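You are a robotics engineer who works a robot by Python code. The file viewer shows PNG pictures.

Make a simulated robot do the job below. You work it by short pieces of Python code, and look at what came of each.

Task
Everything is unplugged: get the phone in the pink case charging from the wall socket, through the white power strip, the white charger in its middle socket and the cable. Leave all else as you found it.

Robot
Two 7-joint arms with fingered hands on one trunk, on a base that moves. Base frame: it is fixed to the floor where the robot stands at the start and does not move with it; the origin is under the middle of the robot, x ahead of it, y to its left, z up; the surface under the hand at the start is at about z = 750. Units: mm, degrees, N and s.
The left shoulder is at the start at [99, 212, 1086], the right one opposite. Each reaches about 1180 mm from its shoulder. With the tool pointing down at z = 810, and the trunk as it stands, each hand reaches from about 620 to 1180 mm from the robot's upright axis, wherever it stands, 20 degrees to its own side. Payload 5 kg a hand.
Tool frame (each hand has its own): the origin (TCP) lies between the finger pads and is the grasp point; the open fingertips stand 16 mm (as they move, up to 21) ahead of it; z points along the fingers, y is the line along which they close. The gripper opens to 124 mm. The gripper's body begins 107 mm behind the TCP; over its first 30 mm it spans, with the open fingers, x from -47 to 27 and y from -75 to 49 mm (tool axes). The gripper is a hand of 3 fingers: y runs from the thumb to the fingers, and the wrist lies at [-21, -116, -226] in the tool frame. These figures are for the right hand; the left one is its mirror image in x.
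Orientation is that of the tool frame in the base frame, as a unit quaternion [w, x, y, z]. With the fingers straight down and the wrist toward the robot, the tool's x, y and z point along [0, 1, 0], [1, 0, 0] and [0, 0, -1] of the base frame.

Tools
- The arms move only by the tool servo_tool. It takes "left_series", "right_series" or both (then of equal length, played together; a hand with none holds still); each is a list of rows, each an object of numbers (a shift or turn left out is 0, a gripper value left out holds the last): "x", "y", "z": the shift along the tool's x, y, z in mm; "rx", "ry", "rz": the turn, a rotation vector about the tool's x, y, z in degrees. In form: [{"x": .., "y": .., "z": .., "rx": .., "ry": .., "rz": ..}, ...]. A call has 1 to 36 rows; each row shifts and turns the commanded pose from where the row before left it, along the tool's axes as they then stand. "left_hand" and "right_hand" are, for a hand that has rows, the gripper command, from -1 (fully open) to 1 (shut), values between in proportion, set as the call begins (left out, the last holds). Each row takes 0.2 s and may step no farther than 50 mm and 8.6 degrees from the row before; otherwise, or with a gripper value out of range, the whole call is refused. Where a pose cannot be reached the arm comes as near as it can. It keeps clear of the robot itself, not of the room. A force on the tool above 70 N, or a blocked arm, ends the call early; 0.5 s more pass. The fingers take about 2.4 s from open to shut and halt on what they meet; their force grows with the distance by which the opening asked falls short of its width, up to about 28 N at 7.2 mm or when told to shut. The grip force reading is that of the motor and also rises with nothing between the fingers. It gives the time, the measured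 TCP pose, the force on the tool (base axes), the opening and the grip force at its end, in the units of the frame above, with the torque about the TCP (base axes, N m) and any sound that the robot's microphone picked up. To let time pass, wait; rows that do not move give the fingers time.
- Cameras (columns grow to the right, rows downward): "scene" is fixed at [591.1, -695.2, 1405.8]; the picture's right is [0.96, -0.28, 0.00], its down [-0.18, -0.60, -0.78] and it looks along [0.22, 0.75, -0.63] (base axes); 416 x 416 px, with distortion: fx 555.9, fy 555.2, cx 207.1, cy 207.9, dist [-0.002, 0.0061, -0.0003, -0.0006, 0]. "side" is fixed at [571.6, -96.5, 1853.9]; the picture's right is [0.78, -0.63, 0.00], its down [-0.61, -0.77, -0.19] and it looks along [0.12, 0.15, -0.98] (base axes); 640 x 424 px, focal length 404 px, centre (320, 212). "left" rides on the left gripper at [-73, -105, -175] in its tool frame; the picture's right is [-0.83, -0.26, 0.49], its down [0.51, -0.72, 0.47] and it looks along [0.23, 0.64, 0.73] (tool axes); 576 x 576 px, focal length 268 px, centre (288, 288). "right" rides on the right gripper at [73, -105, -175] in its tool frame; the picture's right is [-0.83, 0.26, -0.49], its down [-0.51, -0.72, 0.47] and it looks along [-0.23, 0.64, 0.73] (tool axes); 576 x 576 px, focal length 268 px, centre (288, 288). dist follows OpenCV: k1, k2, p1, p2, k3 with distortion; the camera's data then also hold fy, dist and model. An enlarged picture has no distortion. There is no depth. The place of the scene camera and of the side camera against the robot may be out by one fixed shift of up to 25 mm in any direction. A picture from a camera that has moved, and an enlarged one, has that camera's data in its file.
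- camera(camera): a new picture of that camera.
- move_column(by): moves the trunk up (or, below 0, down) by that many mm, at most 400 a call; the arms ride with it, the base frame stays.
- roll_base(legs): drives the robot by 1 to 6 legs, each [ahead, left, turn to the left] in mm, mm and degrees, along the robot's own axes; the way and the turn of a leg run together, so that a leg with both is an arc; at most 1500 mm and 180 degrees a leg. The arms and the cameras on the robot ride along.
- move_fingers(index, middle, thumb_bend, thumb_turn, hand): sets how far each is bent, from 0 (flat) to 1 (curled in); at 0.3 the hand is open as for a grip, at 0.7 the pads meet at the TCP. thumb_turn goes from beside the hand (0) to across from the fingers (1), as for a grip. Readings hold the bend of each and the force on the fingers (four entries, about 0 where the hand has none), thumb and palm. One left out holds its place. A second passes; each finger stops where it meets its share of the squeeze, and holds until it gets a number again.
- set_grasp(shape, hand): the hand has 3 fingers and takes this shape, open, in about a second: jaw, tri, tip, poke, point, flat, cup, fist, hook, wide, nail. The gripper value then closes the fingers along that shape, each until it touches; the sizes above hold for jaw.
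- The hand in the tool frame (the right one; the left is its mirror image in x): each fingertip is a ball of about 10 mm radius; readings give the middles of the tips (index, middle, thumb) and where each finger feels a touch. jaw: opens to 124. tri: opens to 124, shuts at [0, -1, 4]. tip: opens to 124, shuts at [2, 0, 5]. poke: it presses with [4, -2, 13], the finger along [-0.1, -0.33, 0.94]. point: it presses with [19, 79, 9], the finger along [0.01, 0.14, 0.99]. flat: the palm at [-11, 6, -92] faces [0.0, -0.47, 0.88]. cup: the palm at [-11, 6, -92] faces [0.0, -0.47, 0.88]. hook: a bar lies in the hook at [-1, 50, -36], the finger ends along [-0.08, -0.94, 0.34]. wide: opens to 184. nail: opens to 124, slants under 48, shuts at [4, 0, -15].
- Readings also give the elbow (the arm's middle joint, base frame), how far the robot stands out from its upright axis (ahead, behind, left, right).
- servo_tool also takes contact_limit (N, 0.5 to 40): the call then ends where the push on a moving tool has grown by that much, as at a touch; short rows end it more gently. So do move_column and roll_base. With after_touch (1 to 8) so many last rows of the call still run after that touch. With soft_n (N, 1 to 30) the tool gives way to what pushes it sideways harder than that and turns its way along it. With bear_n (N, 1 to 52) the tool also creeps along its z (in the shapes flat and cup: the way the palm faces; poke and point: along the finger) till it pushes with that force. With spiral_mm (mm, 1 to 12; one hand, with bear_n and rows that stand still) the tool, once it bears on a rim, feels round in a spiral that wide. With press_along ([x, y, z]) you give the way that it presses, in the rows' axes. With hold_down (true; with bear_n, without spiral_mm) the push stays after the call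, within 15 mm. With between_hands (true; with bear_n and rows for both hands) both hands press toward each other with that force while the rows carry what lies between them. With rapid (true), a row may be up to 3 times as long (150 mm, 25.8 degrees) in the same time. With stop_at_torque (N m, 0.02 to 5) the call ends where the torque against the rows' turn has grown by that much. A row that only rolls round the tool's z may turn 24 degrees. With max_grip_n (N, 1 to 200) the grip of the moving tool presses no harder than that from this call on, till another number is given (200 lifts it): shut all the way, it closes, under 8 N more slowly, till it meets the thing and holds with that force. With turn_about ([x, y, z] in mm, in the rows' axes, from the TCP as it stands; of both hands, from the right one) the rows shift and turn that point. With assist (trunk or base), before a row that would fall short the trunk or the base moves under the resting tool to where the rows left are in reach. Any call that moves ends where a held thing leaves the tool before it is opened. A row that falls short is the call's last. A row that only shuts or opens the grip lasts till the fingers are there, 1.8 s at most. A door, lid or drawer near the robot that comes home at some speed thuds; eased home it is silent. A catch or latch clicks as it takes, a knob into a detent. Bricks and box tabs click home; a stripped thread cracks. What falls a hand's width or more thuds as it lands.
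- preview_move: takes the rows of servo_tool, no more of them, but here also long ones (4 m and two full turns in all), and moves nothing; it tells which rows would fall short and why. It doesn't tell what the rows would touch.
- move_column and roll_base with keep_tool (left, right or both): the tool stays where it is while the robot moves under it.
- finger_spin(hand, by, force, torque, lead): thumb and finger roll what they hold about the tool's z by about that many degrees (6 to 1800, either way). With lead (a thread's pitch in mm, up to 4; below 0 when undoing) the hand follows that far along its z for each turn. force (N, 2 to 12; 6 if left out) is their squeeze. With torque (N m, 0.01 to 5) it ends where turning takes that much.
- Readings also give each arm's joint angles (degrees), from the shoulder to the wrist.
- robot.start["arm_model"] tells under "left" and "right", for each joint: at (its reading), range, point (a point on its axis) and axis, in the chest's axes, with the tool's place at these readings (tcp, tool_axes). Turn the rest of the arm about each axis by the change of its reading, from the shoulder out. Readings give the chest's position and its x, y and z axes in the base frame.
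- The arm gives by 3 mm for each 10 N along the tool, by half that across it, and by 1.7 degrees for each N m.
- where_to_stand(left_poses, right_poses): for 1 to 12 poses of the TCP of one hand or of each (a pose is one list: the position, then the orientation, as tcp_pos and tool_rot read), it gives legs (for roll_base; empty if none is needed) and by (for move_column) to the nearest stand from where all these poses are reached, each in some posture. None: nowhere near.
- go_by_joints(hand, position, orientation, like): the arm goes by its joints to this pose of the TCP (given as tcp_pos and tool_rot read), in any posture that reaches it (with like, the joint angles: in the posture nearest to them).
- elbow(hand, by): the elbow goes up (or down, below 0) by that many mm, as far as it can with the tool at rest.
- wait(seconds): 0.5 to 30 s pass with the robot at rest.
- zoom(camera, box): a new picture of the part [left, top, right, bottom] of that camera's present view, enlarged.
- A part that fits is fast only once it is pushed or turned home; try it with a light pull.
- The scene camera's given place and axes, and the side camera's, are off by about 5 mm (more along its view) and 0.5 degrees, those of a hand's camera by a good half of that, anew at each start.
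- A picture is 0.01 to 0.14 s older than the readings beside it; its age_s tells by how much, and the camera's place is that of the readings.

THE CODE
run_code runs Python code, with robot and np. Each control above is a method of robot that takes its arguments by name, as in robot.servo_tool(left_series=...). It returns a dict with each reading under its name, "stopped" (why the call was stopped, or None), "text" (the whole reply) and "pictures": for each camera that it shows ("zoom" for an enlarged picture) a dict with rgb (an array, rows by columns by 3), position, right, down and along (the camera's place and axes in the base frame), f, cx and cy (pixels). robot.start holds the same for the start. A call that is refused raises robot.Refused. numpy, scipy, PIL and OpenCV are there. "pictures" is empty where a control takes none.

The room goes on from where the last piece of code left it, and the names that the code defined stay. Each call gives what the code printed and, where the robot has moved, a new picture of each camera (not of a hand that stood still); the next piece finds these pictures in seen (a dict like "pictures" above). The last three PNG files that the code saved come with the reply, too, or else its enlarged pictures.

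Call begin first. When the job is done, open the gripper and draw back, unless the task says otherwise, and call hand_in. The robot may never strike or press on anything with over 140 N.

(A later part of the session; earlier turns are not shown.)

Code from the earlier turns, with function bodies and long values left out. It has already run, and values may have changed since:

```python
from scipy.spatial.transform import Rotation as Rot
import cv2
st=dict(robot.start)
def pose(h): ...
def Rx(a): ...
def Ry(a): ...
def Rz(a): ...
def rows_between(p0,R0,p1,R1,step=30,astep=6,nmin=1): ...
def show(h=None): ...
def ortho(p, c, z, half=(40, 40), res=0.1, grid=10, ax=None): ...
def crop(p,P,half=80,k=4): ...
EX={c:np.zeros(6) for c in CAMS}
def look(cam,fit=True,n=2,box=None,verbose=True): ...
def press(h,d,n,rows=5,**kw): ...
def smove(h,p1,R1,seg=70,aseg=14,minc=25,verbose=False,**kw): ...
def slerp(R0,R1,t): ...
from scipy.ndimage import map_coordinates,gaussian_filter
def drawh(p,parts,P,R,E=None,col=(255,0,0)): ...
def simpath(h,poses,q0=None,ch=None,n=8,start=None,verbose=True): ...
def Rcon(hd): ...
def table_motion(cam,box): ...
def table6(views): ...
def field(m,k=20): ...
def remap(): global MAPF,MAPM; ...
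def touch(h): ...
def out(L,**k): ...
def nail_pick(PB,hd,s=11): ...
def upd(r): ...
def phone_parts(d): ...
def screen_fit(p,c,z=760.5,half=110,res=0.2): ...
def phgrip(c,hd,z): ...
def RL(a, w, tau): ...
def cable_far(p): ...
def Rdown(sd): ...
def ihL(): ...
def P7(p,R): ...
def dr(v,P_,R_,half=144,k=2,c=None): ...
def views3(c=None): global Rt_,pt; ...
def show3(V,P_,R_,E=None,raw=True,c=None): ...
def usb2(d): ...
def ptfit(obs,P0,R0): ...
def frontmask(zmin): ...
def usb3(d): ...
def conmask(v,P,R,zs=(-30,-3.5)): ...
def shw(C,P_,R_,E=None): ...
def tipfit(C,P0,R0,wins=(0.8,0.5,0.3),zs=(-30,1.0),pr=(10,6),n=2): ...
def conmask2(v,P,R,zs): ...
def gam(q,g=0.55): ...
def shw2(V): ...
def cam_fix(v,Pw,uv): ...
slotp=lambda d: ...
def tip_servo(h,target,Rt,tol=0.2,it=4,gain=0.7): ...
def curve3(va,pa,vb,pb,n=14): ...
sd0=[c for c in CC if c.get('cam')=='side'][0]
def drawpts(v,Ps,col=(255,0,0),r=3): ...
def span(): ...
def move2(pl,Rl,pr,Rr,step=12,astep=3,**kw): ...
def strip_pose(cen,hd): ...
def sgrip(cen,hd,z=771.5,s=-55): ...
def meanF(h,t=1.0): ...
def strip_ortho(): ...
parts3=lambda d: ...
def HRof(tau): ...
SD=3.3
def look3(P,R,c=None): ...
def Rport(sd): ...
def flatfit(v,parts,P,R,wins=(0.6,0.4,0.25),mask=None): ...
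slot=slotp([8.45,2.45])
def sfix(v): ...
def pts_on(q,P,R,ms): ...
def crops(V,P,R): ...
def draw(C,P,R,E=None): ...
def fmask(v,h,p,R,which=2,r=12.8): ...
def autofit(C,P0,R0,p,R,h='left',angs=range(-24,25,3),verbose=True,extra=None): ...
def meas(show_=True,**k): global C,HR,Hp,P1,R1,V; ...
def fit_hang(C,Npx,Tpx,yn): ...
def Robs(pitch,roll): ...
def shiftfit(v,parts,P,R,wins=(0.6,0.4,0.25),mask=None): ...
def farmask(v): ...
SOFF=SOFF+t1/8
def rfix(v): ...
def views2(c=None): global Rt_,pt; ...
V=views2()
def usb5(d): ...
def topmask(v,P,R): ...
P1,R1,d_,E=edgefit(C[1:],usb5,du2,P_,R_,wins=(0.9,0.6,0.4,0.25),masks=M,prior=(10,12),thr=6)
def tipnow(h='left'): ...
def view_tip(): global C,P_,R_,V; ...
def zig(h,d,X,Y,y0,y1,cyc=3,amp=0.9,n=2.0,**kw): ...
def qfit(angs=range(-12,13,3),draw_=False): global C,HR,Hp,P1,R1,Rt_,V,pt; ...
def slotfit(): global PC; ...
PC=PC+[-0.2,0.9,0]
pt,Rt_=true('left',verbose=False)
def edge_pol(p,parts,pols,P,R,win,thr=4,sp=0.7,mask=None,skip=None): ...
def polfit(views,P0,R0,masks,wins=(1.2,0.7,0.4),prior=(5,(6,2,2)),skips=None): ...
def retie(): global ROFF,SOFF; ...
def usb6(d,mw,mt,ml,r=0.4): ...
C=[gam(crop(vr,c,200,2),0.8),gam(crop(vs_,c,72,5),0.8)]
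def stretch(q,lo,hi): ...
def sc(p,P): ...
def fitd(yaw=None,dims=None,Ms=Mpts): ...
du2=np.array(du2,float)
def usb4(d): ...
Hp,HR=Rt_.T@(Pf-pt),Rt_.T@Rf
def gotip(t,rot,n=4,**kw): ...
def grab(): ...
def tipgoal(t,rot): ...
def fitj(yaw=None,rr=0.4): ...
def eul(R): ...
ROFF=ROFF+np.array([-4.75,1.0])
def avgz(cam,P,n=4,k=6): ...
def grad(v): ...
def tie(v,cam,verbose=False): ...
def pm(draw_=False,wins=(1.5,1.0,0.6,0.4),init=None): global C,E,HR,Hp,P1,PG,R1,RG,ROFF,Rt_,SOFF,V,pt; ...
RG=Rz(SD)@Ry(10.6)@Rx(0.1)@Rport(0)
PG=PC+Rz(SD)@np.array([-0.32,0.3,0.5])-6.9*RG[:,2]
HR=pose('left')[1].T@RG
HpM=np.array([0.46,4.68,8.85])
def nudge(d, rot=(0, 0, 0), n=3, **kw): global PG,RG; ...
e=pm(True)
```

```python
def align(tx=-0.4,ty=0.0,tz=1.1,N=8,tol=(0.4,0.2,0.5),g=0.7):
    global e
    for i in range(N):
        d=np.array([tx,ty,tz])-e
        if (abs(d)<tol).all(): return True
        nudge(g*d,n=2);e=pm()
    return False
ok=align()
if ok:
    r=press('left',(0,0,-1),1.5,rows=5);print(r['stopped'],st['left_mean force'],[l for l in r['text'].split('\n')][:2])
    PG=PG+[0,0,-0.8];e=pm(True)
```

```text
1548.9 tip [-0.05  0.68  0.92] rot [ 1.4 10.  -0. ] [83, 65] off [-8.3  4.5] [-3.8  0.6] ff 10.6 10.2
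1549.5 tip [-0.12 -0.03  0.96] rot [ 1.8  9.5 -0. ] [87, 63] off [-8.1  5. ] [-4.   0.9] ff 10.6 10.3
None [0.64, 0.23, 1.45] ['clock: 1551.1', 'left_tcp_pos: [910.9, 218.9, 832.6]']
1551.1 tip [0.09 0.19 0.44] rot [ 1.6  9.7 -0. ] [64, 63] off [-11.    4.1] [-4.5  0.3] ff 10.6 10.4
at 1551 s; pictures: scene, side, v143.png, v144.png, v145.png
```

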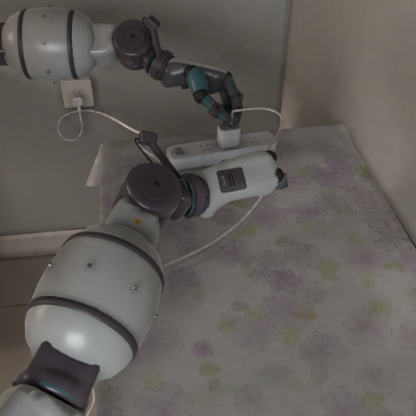

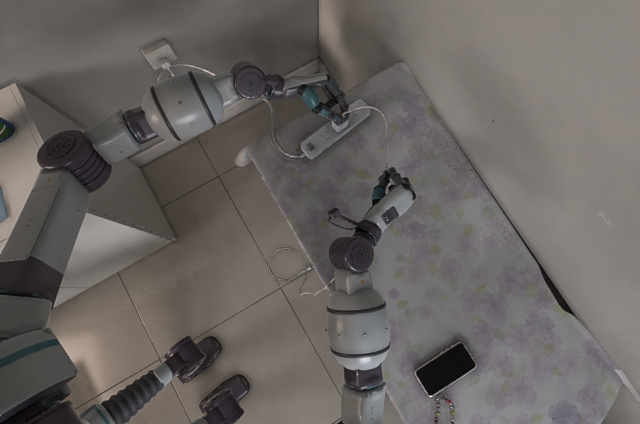

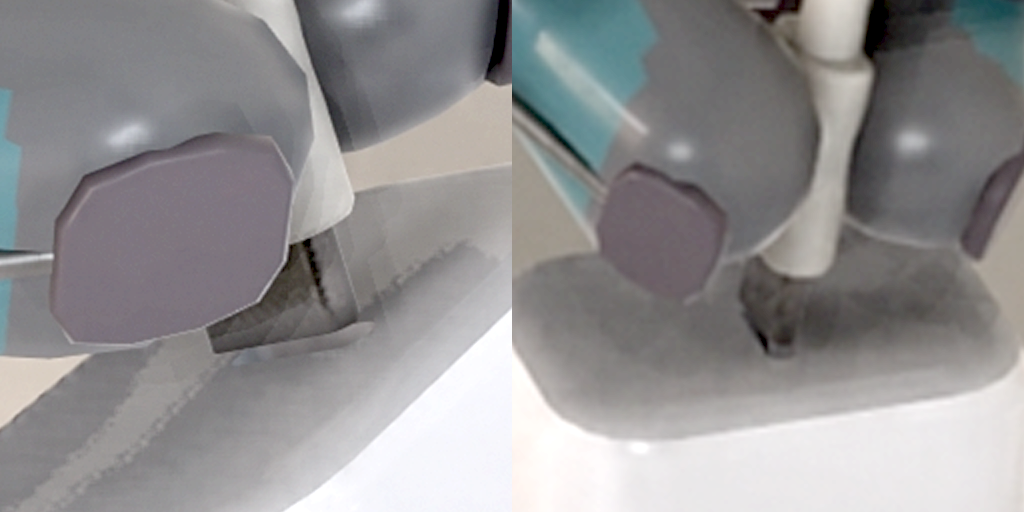

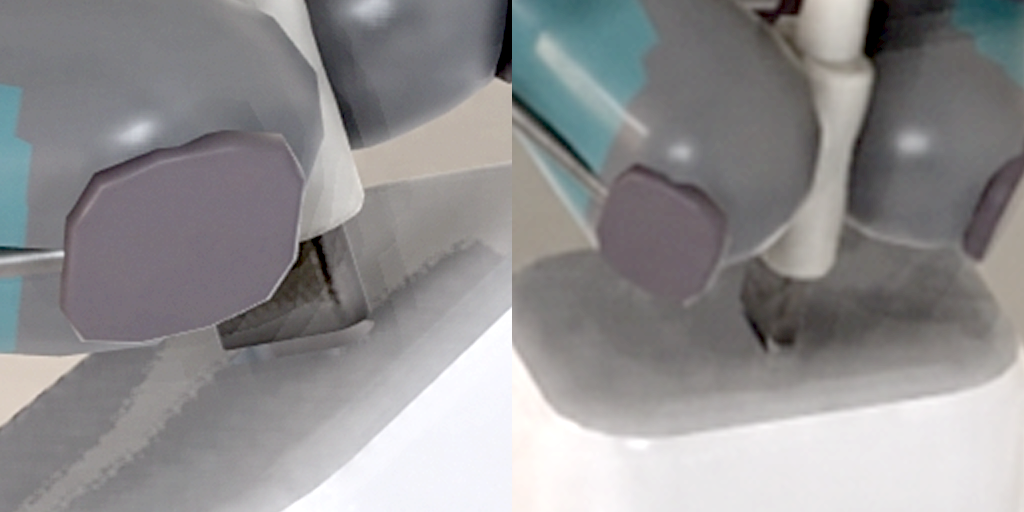

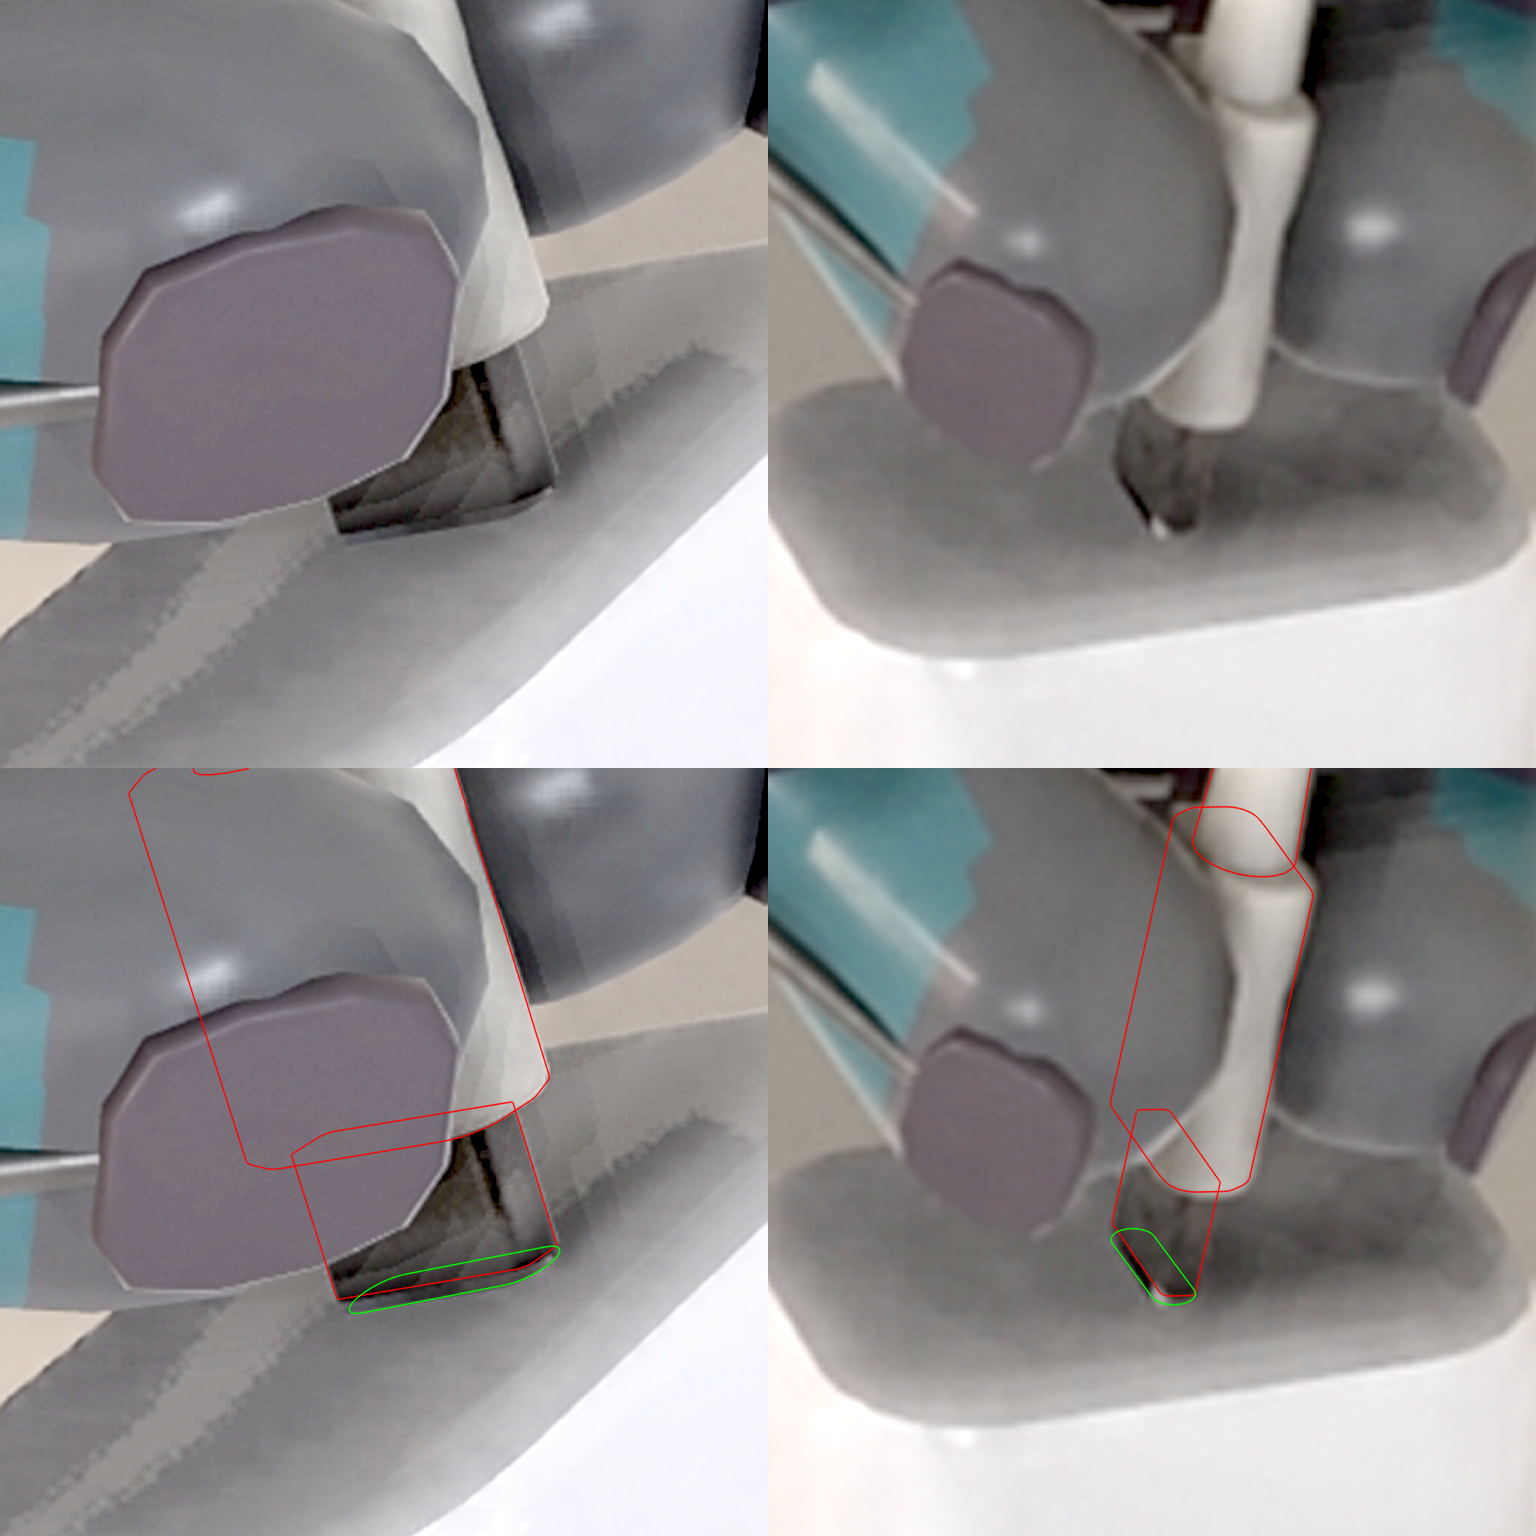

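```python
LOG=[(e.copy(),eul(R1))]
def tap(tx,ty,n=1.5,lift=1.3):
    global e,PG
    nudge((0.5*(tx-e[0]),0.5*(ty-e[1]),lift),n=2);PG=PG-[0,0,0.5];e=pm()
    if not align(tx,ty,1.1,tol=(0.3,0.17,0.6)): print('no align');return False
    r=press('left',(0,0,-1),n,rows=5);PG=PG+[0,0,0.4-e[2]];print('  F',st['left_mean force'],r['stopped']);e=pm();LOG.append((e.copy(),eul(R1)));print('LANDED',e.round(2))
    return e[2]<0.05
for t in [(-0.35,-0.3),(-0.3,-0.15)]:
    if tap(*t): break
e=pm(True)
```

```text
1551.5 tip [-0.08 -0.02  0.51] rot [ 0.7 10.1 -0. ] [77, 65] off [-11.3   6.6] [-4.8  0.2] ff 10.5 10.4
1553.4 tip [-0.58 -1.26  1.43] rot [ 1.7 10.  -0. ] [88, 69] off [-13.6   5.8] [-4.9 -0.8] ff 10.4 10.3
1555.0 tip [-0.47 -0.91  1.39] rot [ 1.9 10.1 -0. ] [87, 66] off [-13.7   6.3] [-4.9 -0.8] ff 10.4 10.5
1556.6 tip [-0.46 -0.79  1.35] rot [ 2.3 10.  -0. ] [85, 65] off [-13.7   6.2] [-4.9 -0.8] ff 10.4 10.4
1558.2 tip [-0.01  0.47  1.33] rot [ 2.5 10.1 -0. ] [73, 66] off [-13.5   6.3] [-4.9 -0.8] ff 10.4 10.4
1560.0 tip [-0.15  0.24  0.86] rot [ 2.6 10.2 -0. ] [79, 64] off [-13.8   6.6] [-5.1 -0.1] ff 10.4 10.4
1561.7 tip [0.02 0.22 1.41] rot [ 2.8 10.2 -0. ] [79, 67] off [-16.8   8.2] [-5.9 -1.1] ff 10.4 10.5
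1563.9 tip [-0.27 -1.2   1.  ] rot [ 2.6 10.  -0. ] [85, 66] off [-17.6   9.3] [-6.2 -0.7] ff 10.5 10.3
  tie right [-12.6   5.6] 0.7
1566.0 tip [-0.11 -0.11  0.94] rot [ 4.6 10.  -0. ] [82, 54] off [-30.2  14.9] [-9.3 -3.3] ff 10.3 10.3
no align
  tie right [-3.   1.6] 0.65
1567.7 tip [ 0.95 -0.48  2.27] rot [ 3.8 10.1 -0. ] [85, 54] off [-33.2  16.5] [-9.8 -4.1] ff 10.3 10.4
  tie right [-0.1 -0.1] 0.64
1568.4 tip [ 0.39 -0.74  1.34] rot [ 3.9 10.1 -0. ] [86, 58] off [-33.3  16.4] [-9.8 -4.1] ff 10.4 10.3
  tie right [-0.1 -0.3] 0.64
1570.2 tip [-0.43  0.06  1.41] rot [ 4.3 10.2 -0. ] [70, 51] off [-33.4  16.2] [-9.8 -4.2] ff 10.4 10.3
  tie right [0.3 0.4] 0.64
1572.1 tip [-0.44 -0.05  1.38] rot [ 4.6 10.1 -0. ] [75, 53] off [-33.1  16.6] [-9.8 -4.1] ff 10.5 10.4
  F [0.14, 0.04, 0.92] None
  tie right [-1.7  1.4] 0.65
1574.5 tip [-0.04  0.06  0.85] rot [ 5.3  9.9 -0. ] [65, 49] off [-34.9  18. ] [-10.5  -4.1] ff 10.4 10.4
LANDED [-0.04  0.06  0.85]
  tie right [0. 0.] 0.65
1574.5 tip [-0.09  0.06  0.69] rot [ 5.2 10.  -0. ] [73, 51] off [-34.8  18. ] [-10.5  -4.1] ff 10.4 10.4
at 1575 s; pictures: scene, side, v158.png, v159.png, v160.png
```

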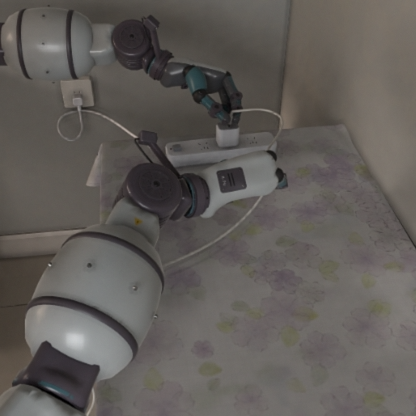

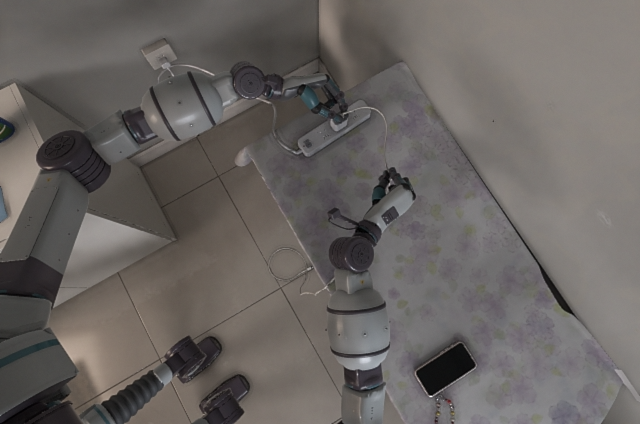

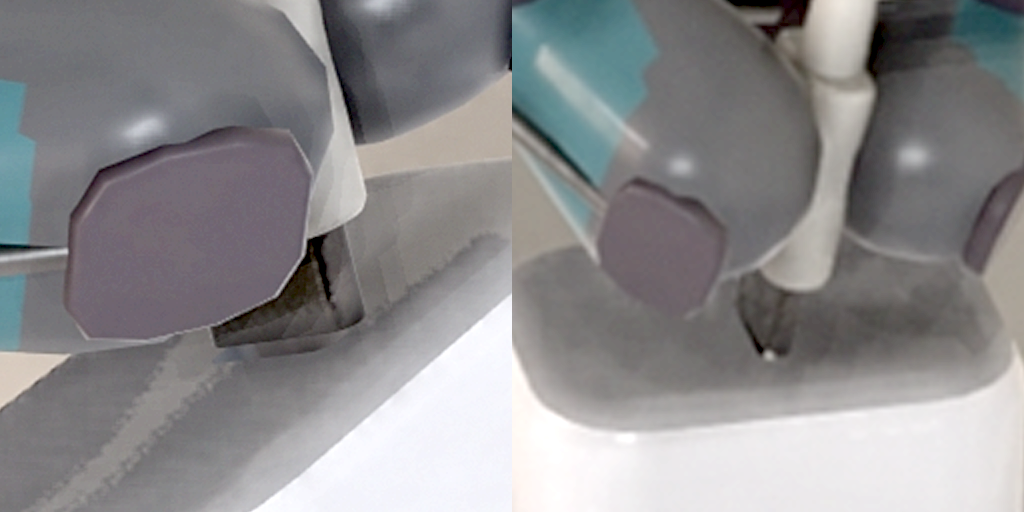

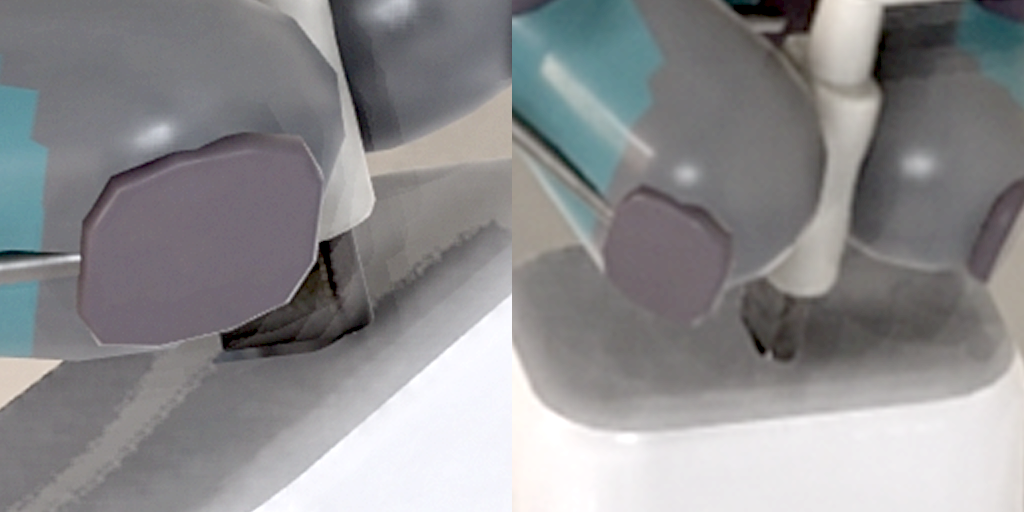

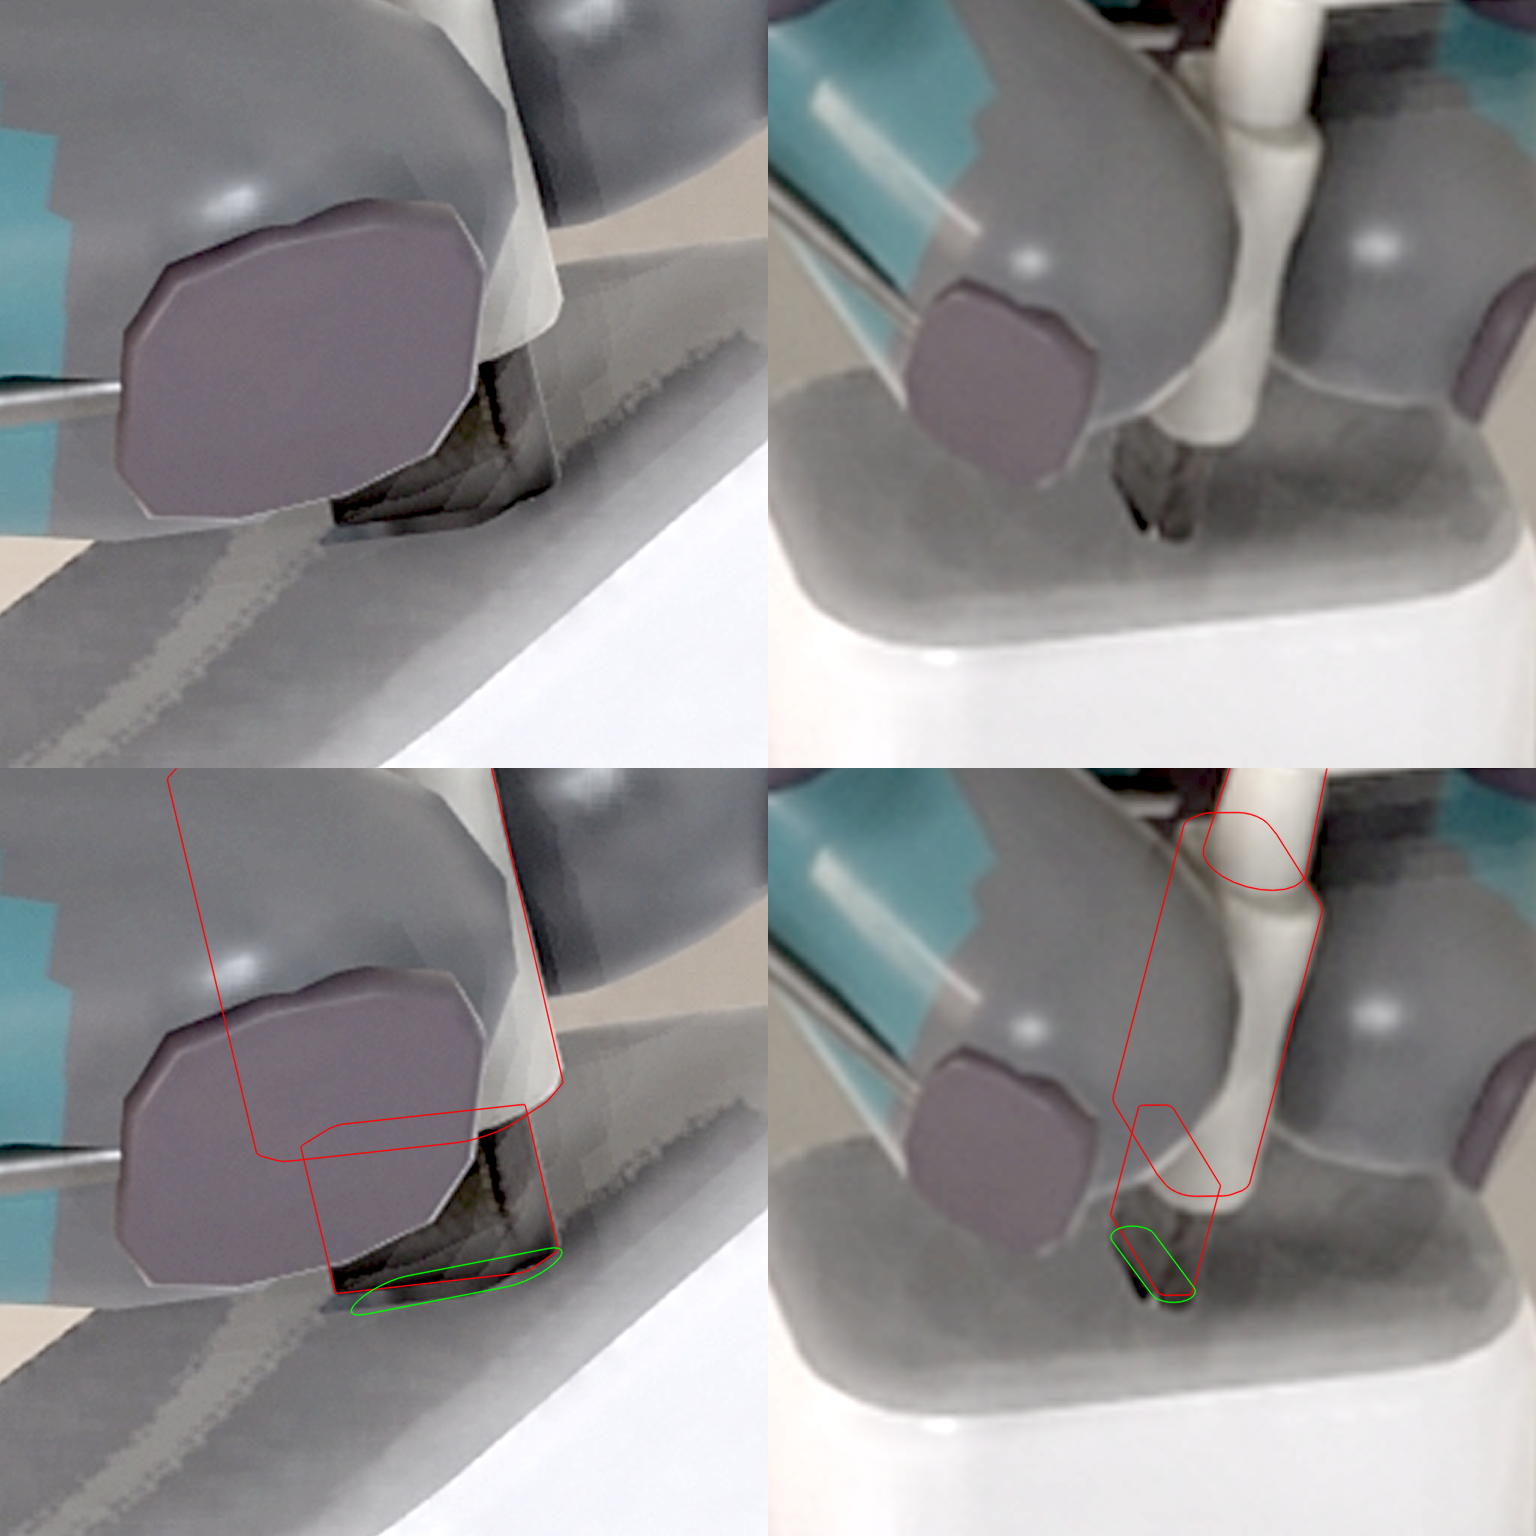

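```python
nudge((0,0,7),n=4)
```

```text
at 1576 s; pictures: scene, left, side
```

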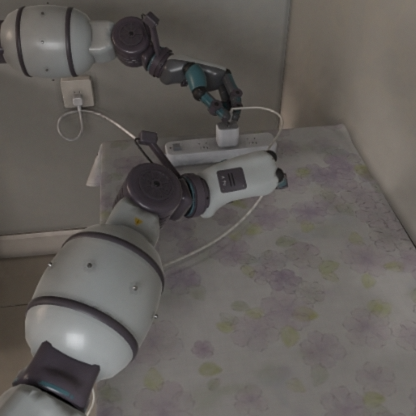

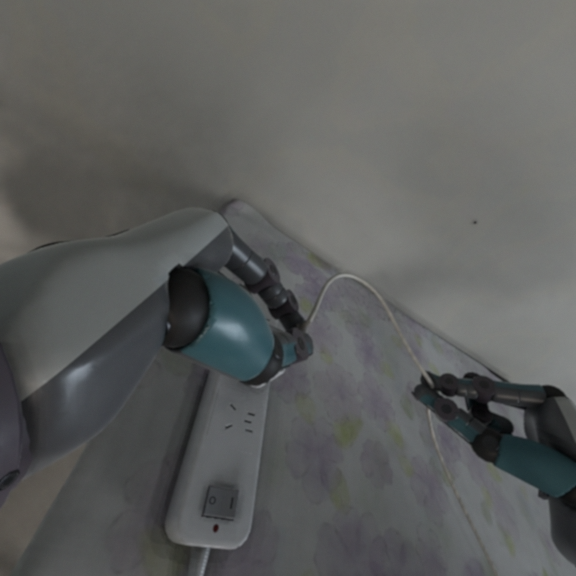

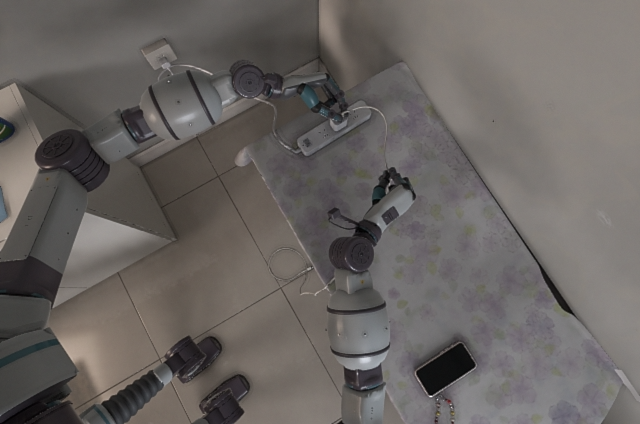

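```python
a=strip_ortho();b=ortho(sd0,(910,190),780,half=(140,90),res=0.3,grid=20)
out([a,b],ncol=2)
```

```text
at 1579 s; pictures: v161.png
```

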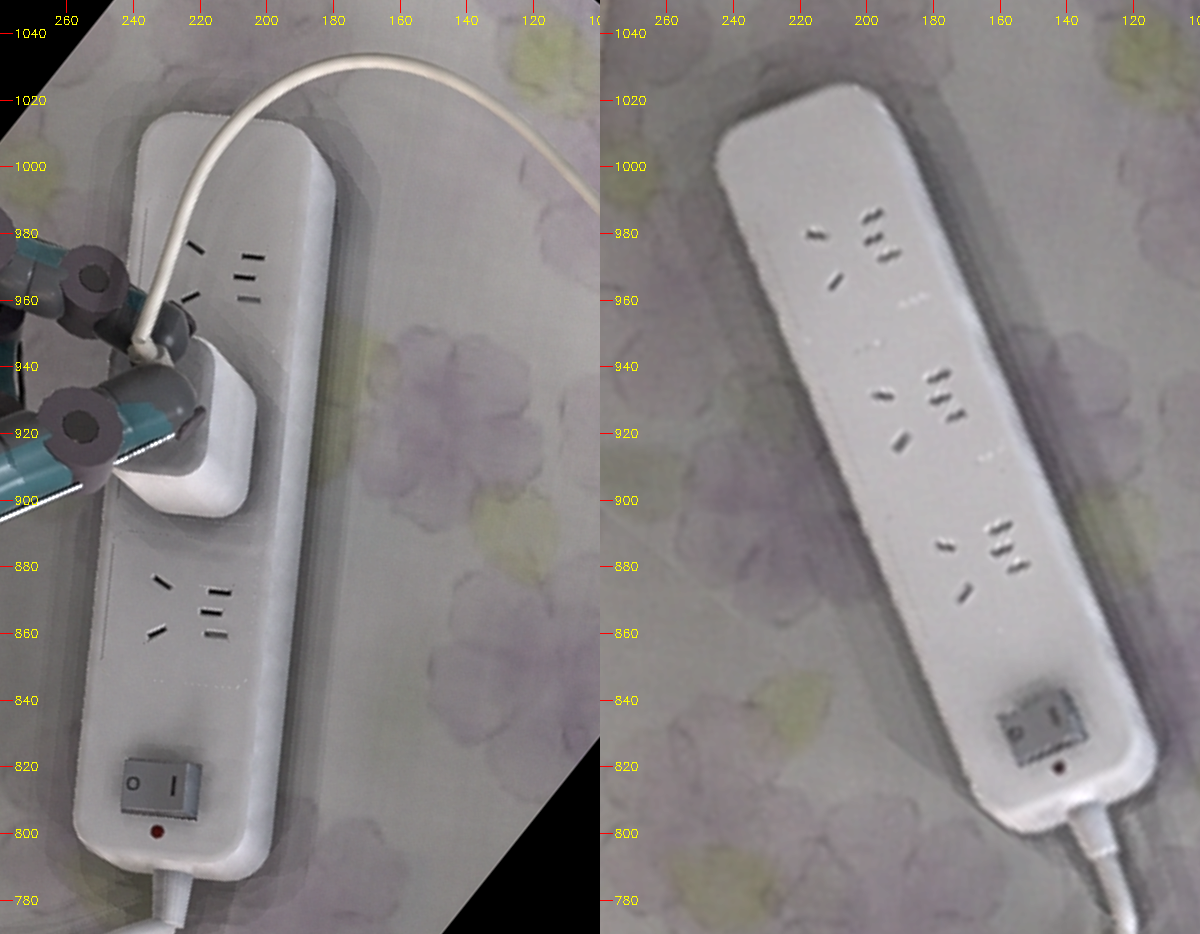

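```python
show('right');print(st['right_fingertips'],st['right_bend'])
print([j['range'] for j in robot.start['arm_model']['right']['joints']] if 'joints' in robot.start['arm_model']['right'] else robot.start['arm_model']['right'])
```

```text
right p [919.4  10.6 834.9] z [ 0.57  0.55 -0.61] y [ 0.82 -0.38  0.42] F [-0.1, 0.5, -0.8] M [-0.05, 0.03, -0.02] w 0.2 g 10.1 
   j [80.9, 19.1, -60.5, 90.1, -12.7, -50.2, 107.4] el [432.9, -436.0, 854.0] ff [0.0, 0.1, 0.0, 0.1, 0.1, 0.0]
[[4.9, 3.2, 4.7], [-13.3, -1.6, -71.4], [1.1, -13.5, 5.5]] [0.7, 1.0, 0.7, 1.0]
{'at': [62.27, 81.3, -11.93, 135.15, 67.46, -80.42, 47.17], 'range': [[-66.0, 170.0], [-23.0, 147.0], [-147.0, 147.0], [2.0, 144.0], [-164.0, 164.0], [-115.0, 115.0], [-172.0, 172.0]], 'point': [[20.0, -128.0, 0.0], [20.0, -211.7, 0.0], [39.2, -353.6, -10.1], [106.9, -683.5, -6.0], [176.5, -605.6, 95.7], [282.6, -388.5, 274.0], [335.3, -388.5, 258.1]], 'axis': [[0.0, -1.0, 0.0], [-0.4653, 0.0, -0.8852], [0.1339, -0.9885, -0.0704], [-0.7599, -0.148, 0.6329], [0.3536, 0.7229, 0.5936], [0.2124, -0.6801, 0.7017], [0.9571, -0.0001, -0.2898]], 'slides': [False, False, False, False, False, False, False], 'tcp': [509.2, -367.2, 160.2], 'tool_axes': [[0.0002, 1.0, 0.0004], [0.8074, -0.0004, 0.59], [0.59, 0.0002, -0.8074]]}
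at 1579 s; pictures: none, as the robot has not moved
```

```python
camT=np.array([73,-105,-175.]);pr0,Rr0=pose('right')
PT=np.array([982,207,800.]);PCn=np.array([916,216,822.])
cands=[]
for tv in [(-170,-105,92),(-160,-100,112),(-175,-85,100)]:
    tv=np.array(tv,float);tv*=np.linalg.norm(camT)/np.linalg.norm(tv)
    a=Rr0@camT;ax=np.cross(a,tv);R_=Rot.from_rotvec(ax/np.linalg.norm(ax)*np.arccos(a@tv/np.linalg.norm(a)/np.linalg.norm(tv))).as_matrix()@Rr0
    for s_ in (-30,-15,0,15,30):
        R=Rot.from_rotvec(tv/np.linalg.norm(tv)*np.radians(s_)).as_matrix()@R_
        d=PCn-(PT+R@camT)
        print(tv.round(),s_,'z',R[:,2].round(2),'y',R[:,1].round(2),'wrist',(PT+R@[-21,-116,-226]).round(),'az',np.degrees(np.arctan2(d[1],d[0])).round(),'el',np.degrees(np.arctan2(-d[2],np.hypot(*d[:2]))).round(),np.linalg.norm(d).round())
        q=simpath('right',[(PT,R)],n=10);cands.append((R,q))
```

```text
[-168. -103.   91.] -30 z [ 0.41  0.9  -0.14] y [ 0.91 -0.41  0.05] wrist [783.  48. 804.] az 48.0 el 24.0 166.0
[982. 207. 800.] [ 76. -11. -38.  50. -34.  -9. 135.] {'cab': 607, 'items': 658, 'table': -13, 'wallL': 684} [ 417. -201.  828.]
[-168. -103.   91.] -15 z [ 0.34  0.9  -0.27] y [ 0.93 -0.28  0.24] wrist [800.  29. 814.] az 48.0 el 24.0 166.0
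[982. 207. 800.] [ 81.  -6. -47.  49. -25.  -6. 123.] {'cab': 640, 'items': 691, 'table': 1, 'wallL': 684} [ 445. -233.  850.]
[-168. -103.   91.] 0 z [ 0.29  0.86 -0.41] y [ 0.91 -0.11  0.4 ] wrist [818.  15. 830.] az 48.0 el 24.0 166.0
[982. 207. 800.] [ 87.  -2. -58.  48. -16.  -4. 113.] {'cab': 671, 'items': 721, 'table': 23, 'wallL': 684} [ 474. -260.  883.]
[-168. -103.   91.] 15 z [ 0.26  0.8  -0.55] y [0.86 0.08 0.51] wrist [834.   6. 851.] az 48.0 el 24.0 166.0
[982. 207. 800.] [ 94.   0. -70.  47.  -7.  -1. 105.] {'cab': 685, 'items': 735, 'table': 49, 'wallL': 684} [ 501. -277.  925.]
[-168. -103.   91.] 30 z [ 0.25  0.7  -0.67] y [0.77 0.28 0.58] wrist [849.   3. 874.] az 48.0 el 24.0 166.0
[982. 207. 800.] [101.   1. -84.  45.   1.   2.  97.] {'cab': 683, 'items': 734, 'table': 59, 'wallL': 684} [ 524. -282.  974.]
[-158.  -99.  111.] -30 z [ 0.4   0.89 -0.21] y [ 0.91 -0.42 -0.02] wrist [783.  50. 830.] az 50.0 el 32.0 167.0
[982. 207. 800.] [ 80.  -7. -47.  53. -17. -18. 131.] {'cab': 622, 'items': 672, 'table': 8, 'wallL': 678} [ 439. -228.  844.]
[-158.  -99.  111.] -15 z [ 0.32  0.89 -0.34] y [ 0.95 -0.28  0.15] wrist [801.  31. 839.] az 50.0 el 32.0 167.0
[982. 207. 800.] [ 85.  -3. -56.  52.  -8. -14. 119.] {'cab': 654, 'items': 704, 'table': 24, 'wallL': 678} [ 466. -256.  872.]
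[-158.  -99.  111.] 0 z [ 0.25  0.85 -0.47] y [ 0.95 -0.11  0.31] wrist [820.  17. 853.] az 50.0 el 32.0 167.0
[982. 207. 800.] [ 92.  -0. -68.  50.   3.  -9. 108.] {'cab': 683, 'items': 732, 'table': 48, 'wallL': 678} [ 495. -277.  913.]
[-158.  -99.  111.] 15 z [ 0.2   0.77 -0.6 ] y [0.9  0.09 0.42] wrist [839.   9. 872.] az 50.0 el 32.0 167.0
[982. 207. 800.] [100.   1. -82.  48.  14.  -4. 100.] {'cab': 689, 'items': 737, 'table': 59, 'wallL': 678} [ 521. -285.  965.]
[-158.  -99.  111.] 30 z [ 0.19  0.67 -0.71] y [0.82 0.29 0.49] wrist [856.   7. 894.] az 50.0 el 32.0 167.0
[982. 207. 800.] [108.   0. -99.  45.  24.   1.  93.] {'cab': 688, 'items': 736, 'table': 61, 'wallL': 678} [ 540. -276. 1023.]
[-173.  -84.   99.] -30 z [ 0.48  0.85 -0.19] y [ 0.87 -0.48  0.06] wrist [770.  66. 816.] az 41.0 el 28.0 162.0
[982. 207. 800.] [ 77. -10. -42.  53. -38. -19. 141.] {'cab': 597, 'items': 648, 'table': -4, 'wallL': 665} [ 420. -204.  830.]
[-173.  -84.   99.] -15 z [ 0.41  0.85 -0.33] y [ 0.91 -0.34  0.24] wrist [786.  46. 827.] az 41.0 el 28.0 162.0
[982. 207. 800.] [ 81.  -6. -49.  53. -28. -15. 126.] {'cab': 629, 'items': 679, 'table': 9, 'wallL': 665} [ 445. -235.  849.]
[-173.  -84.   99.] 0 z [ 0.35  0.81 -0.46] y [ 0.91 -0.17  0.39] wrist [803.  31. 844.] az 41.0 el 28.0 162.0
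[982. 207. 800.] [ 87.  -2. -59.  52. -16. -13. 114.] {'cab': 658, 'items': 709, 'table': 31, 'wallL': 665} [ 473. -262.  881.]
[-173.  -84.   99.] 15 z [ 0.31  0.74 -0.59] y [0.87 0.03 0.49] wrist [819.  22. 864.] az 41.0 el 28.0 162.0
[982. 207. 800.] [ 94.   1. -71.  51.  -5. -10. 103.] {'cab': 676, 'items': 730, 'table': 56, 'wallL': 665} [ 502. -281.  926.]
[-173.  -84.   99.] 30 z [ 0.29  0.64 -0.71] y [0.8  0.24 0.55] wrist [834.  19. 888.] az 41.0 el 28.0 162.0
[982. 207. 800.] [102.   1. -85.  50.   7.  -7.  92.] {'cab': 675, 'items': 728, 'table': 60, 'wallL': 665} [ 527. -286.  980.]
at 1579 s; pictures: none, as the robot has not moved
```

```python
Rpin=cands[9][0];Rpin=slerp(cands[8][0],cands[9][0],0.6);print(Rpin.round(2))
PT=np.array([990,208,822.])
pm_=0.55*PT+0.45*pr0+[0,0,12];Rm=slerp(Rr0,Rpin,0.6)
smove('right',pm_,Rm,step=8,astep=2);show('right');print(st['left_finger forces'])
```

```text
[[-0.47  0.86  0.19]
 [ 0.66  0.21  0.72]
 [ 0.58  0.47 -0.67]]
right p [957.5 121.4 840. ] z [ 0.35  0.68 -0.64] y [ 0.89 -0.03  0.46] F [-0.3, -0.2, 0.0] M [0.01, -0.04, 0.0] w 0.2 g 10.2 
   j [93.8, 13.1, -71.4, 71.8, 5.5, -25.9, 95.9] el [498.0, -381.6, 930.5] ff [0.0, 0.0, 0.0, 0.0, 0.0, 0.1]
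[10.4, 0.0, 0.0, 0.0, 10.3, 0.1]
at 1587 s; pictures: scene, right, side
```

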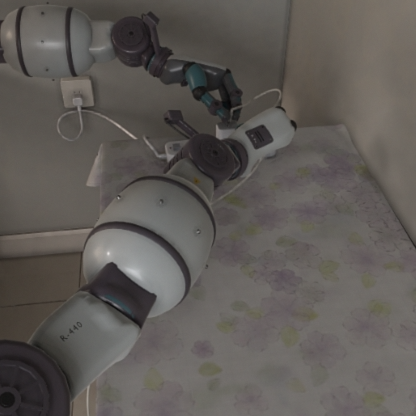

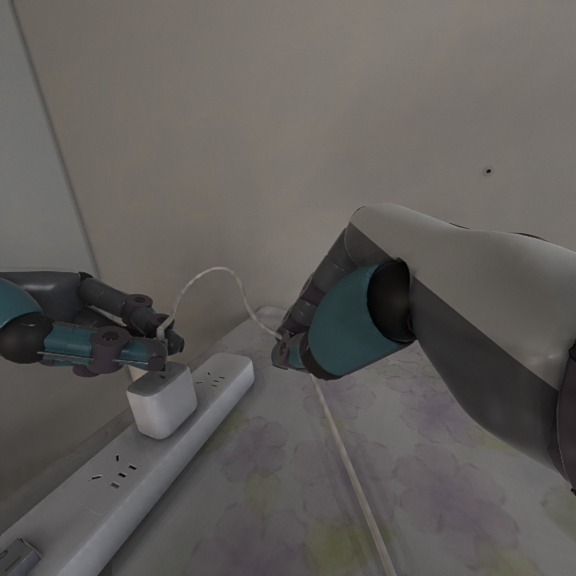

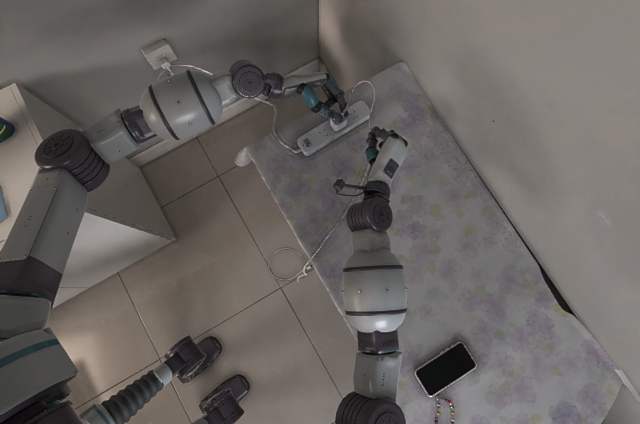

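```python
smove('right',pr0+[35,40,-18],Rr0,step=8,astep=2);show('right');print(st['left_finger forces'])
EX['right']=np.zeros(6);_=look('right')
vr=avgz('right',PCn,3);vs_=avgz('scene',PCn,5);out([gam(vr,0.7),gam(vs_,0.7)],ncol=2)
a=strip_ortho();out([a])
```

```text
right p [956.1  48.9 816.9] z [ 0.57  0.55 -0.61] y [ 0.82 -0.38  0.43] F [0.2, 0.1, 1.0] M [-0.02, 0.0, 0.0] w 0.2 g 9.8 
   j [82.0, 12.8, -59.8, 79.9, -15.2, -45.6, 107.7] el [446.0, -383.9, 856.5] ff [0.1, 0.0, 0.1, 0.0, 0.0, 0.0]
[10.3, 0.1, 0.0, 0.0, 10.5, 0.0]
locate right 9 med 0.04 corr [-0.3  -0.2   0.7  -0.03  0.05  0.14]
at 1593 s; pictures: scene, right, side, v162.png, v163.png
```

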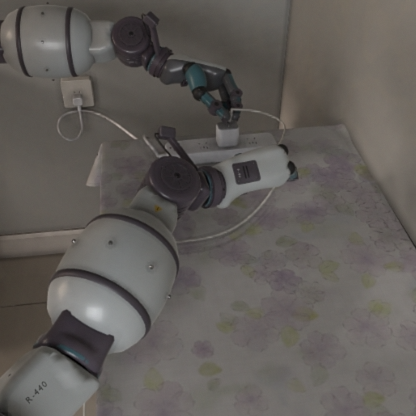

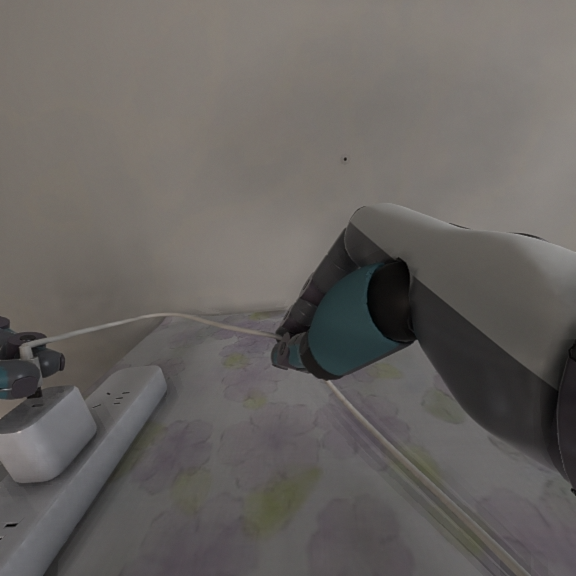

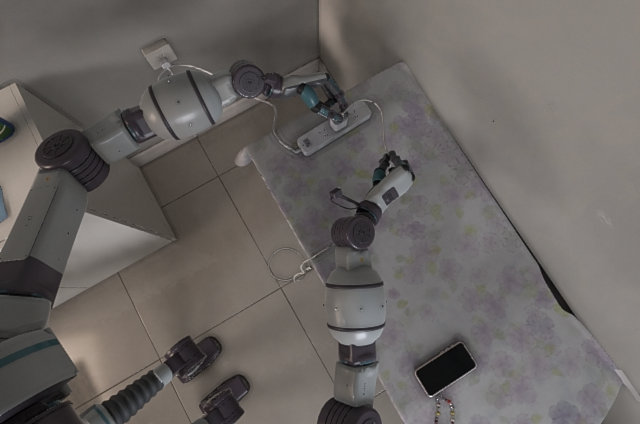

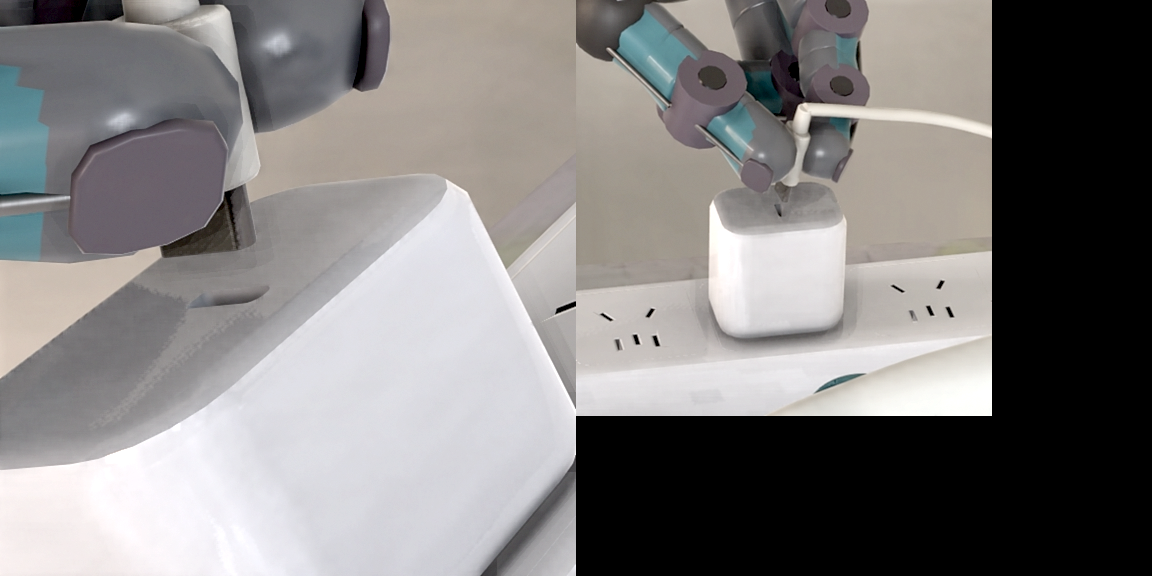

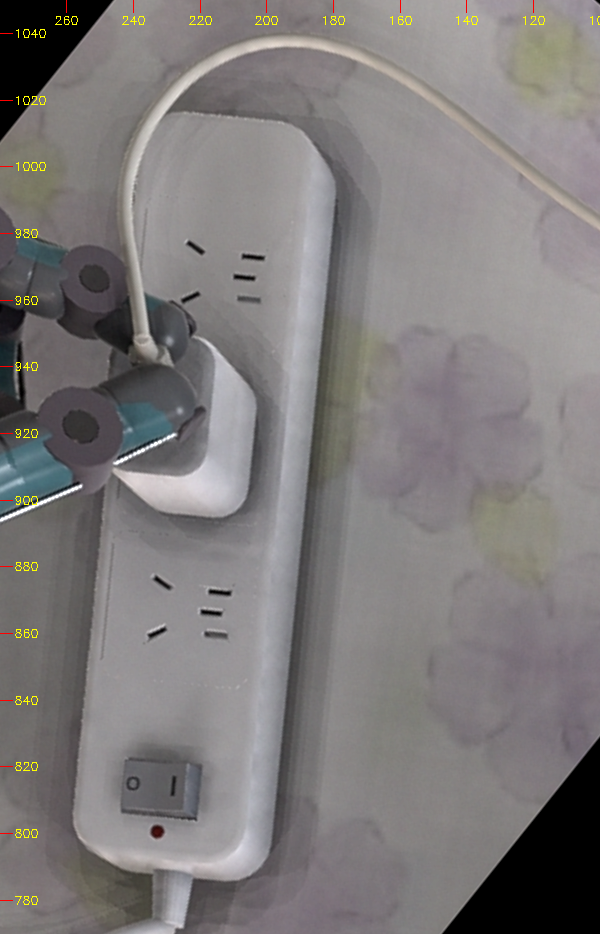

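```python
p,R=pose('right');cam=p+R@camT;R2=Rz(10)@R
smove('right',cam-R2@camT,R2,step=6,astep=2)
_=look('right')
vr=avgz('right',PCn,3);vs_=avgz('scene',PCn,6)
out([gam(vr,0.7),gam(vs_,0.7)],ncol=2)
def backp(v,uv,z):
    uv=np.atleast_2d(np.array(uv,float));d=np.array(v['along'])+((uv[:,0]-v['cx'])/v['f'])[:,None]*np.array(v['right'])+((uv[:,1]-v['cy'])/v.get('fy',v['f']))[:,None]*np.array(v['down'])
    return np.array(v['position'])+d*((z-v['position'][2])/d[:,2])[:,None]
def slits(v):
    g=gaussian_filter(np.asarray(v['rgb'],float).mean(2),0.7);bg=cv2.medianBlur(g.astype(np.uint8),21).astype(float);d=np.clip(bg-g-0.15*bg,0,None)
    n,lab,stt,cen=cv2.connectedComponentsWithStats((d>0).astype(np.uint8));o=[]
    for i in range(1,n):
        if 8<stt[i,4]<200:
            ys,xs=np.nonzero(lab==i);w=d[ys,xs];o.append(((xs*w).sum()/w.sum()+.5,(ys*w).sum()/w.sum()+.5,w.sum()))
    o=np.array(o);P=backp(v,o[:,:2],780);return P,o[:,2]
P,w=slits(vs_);m=(abs(P[:,1]-220)<24)&(abs(abs(P[:,0]-916)-52)<18);print(np.c_[P[m],w[m]].round(1))
PCg=backp(vs_,[(206,211)],822)[0];print(PCg)
D=[stretch(gam(crop(vr,PCg,76,5),0.6),100,230),stretch(gam(crop(vs_,PCg,32,12),0.6),80,230)]
out(D+[drawh(q,slot,PCg,Rport(-5.6),col=(255,0,0)) for q in D],ncol=2)
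```

```text
locate: too few 3
[[ 975.2  222.   780.  1804.3]
 [ 960.3  223.5  780.  1471.9]
 [ 874.7  231.7  780.  2014.7]
 [ 859.8  233.3  780.  1789.8]
 [ 865.7  217.   780.  2548. ]
 [ 871.8  214.4  780.  2668.8]
 [ 859.   215.8  780.  1557.8]]
[915.3  215.95 822.  ]
at 1598 s; pictures: scene, right, side, v164.png, v165.png
```

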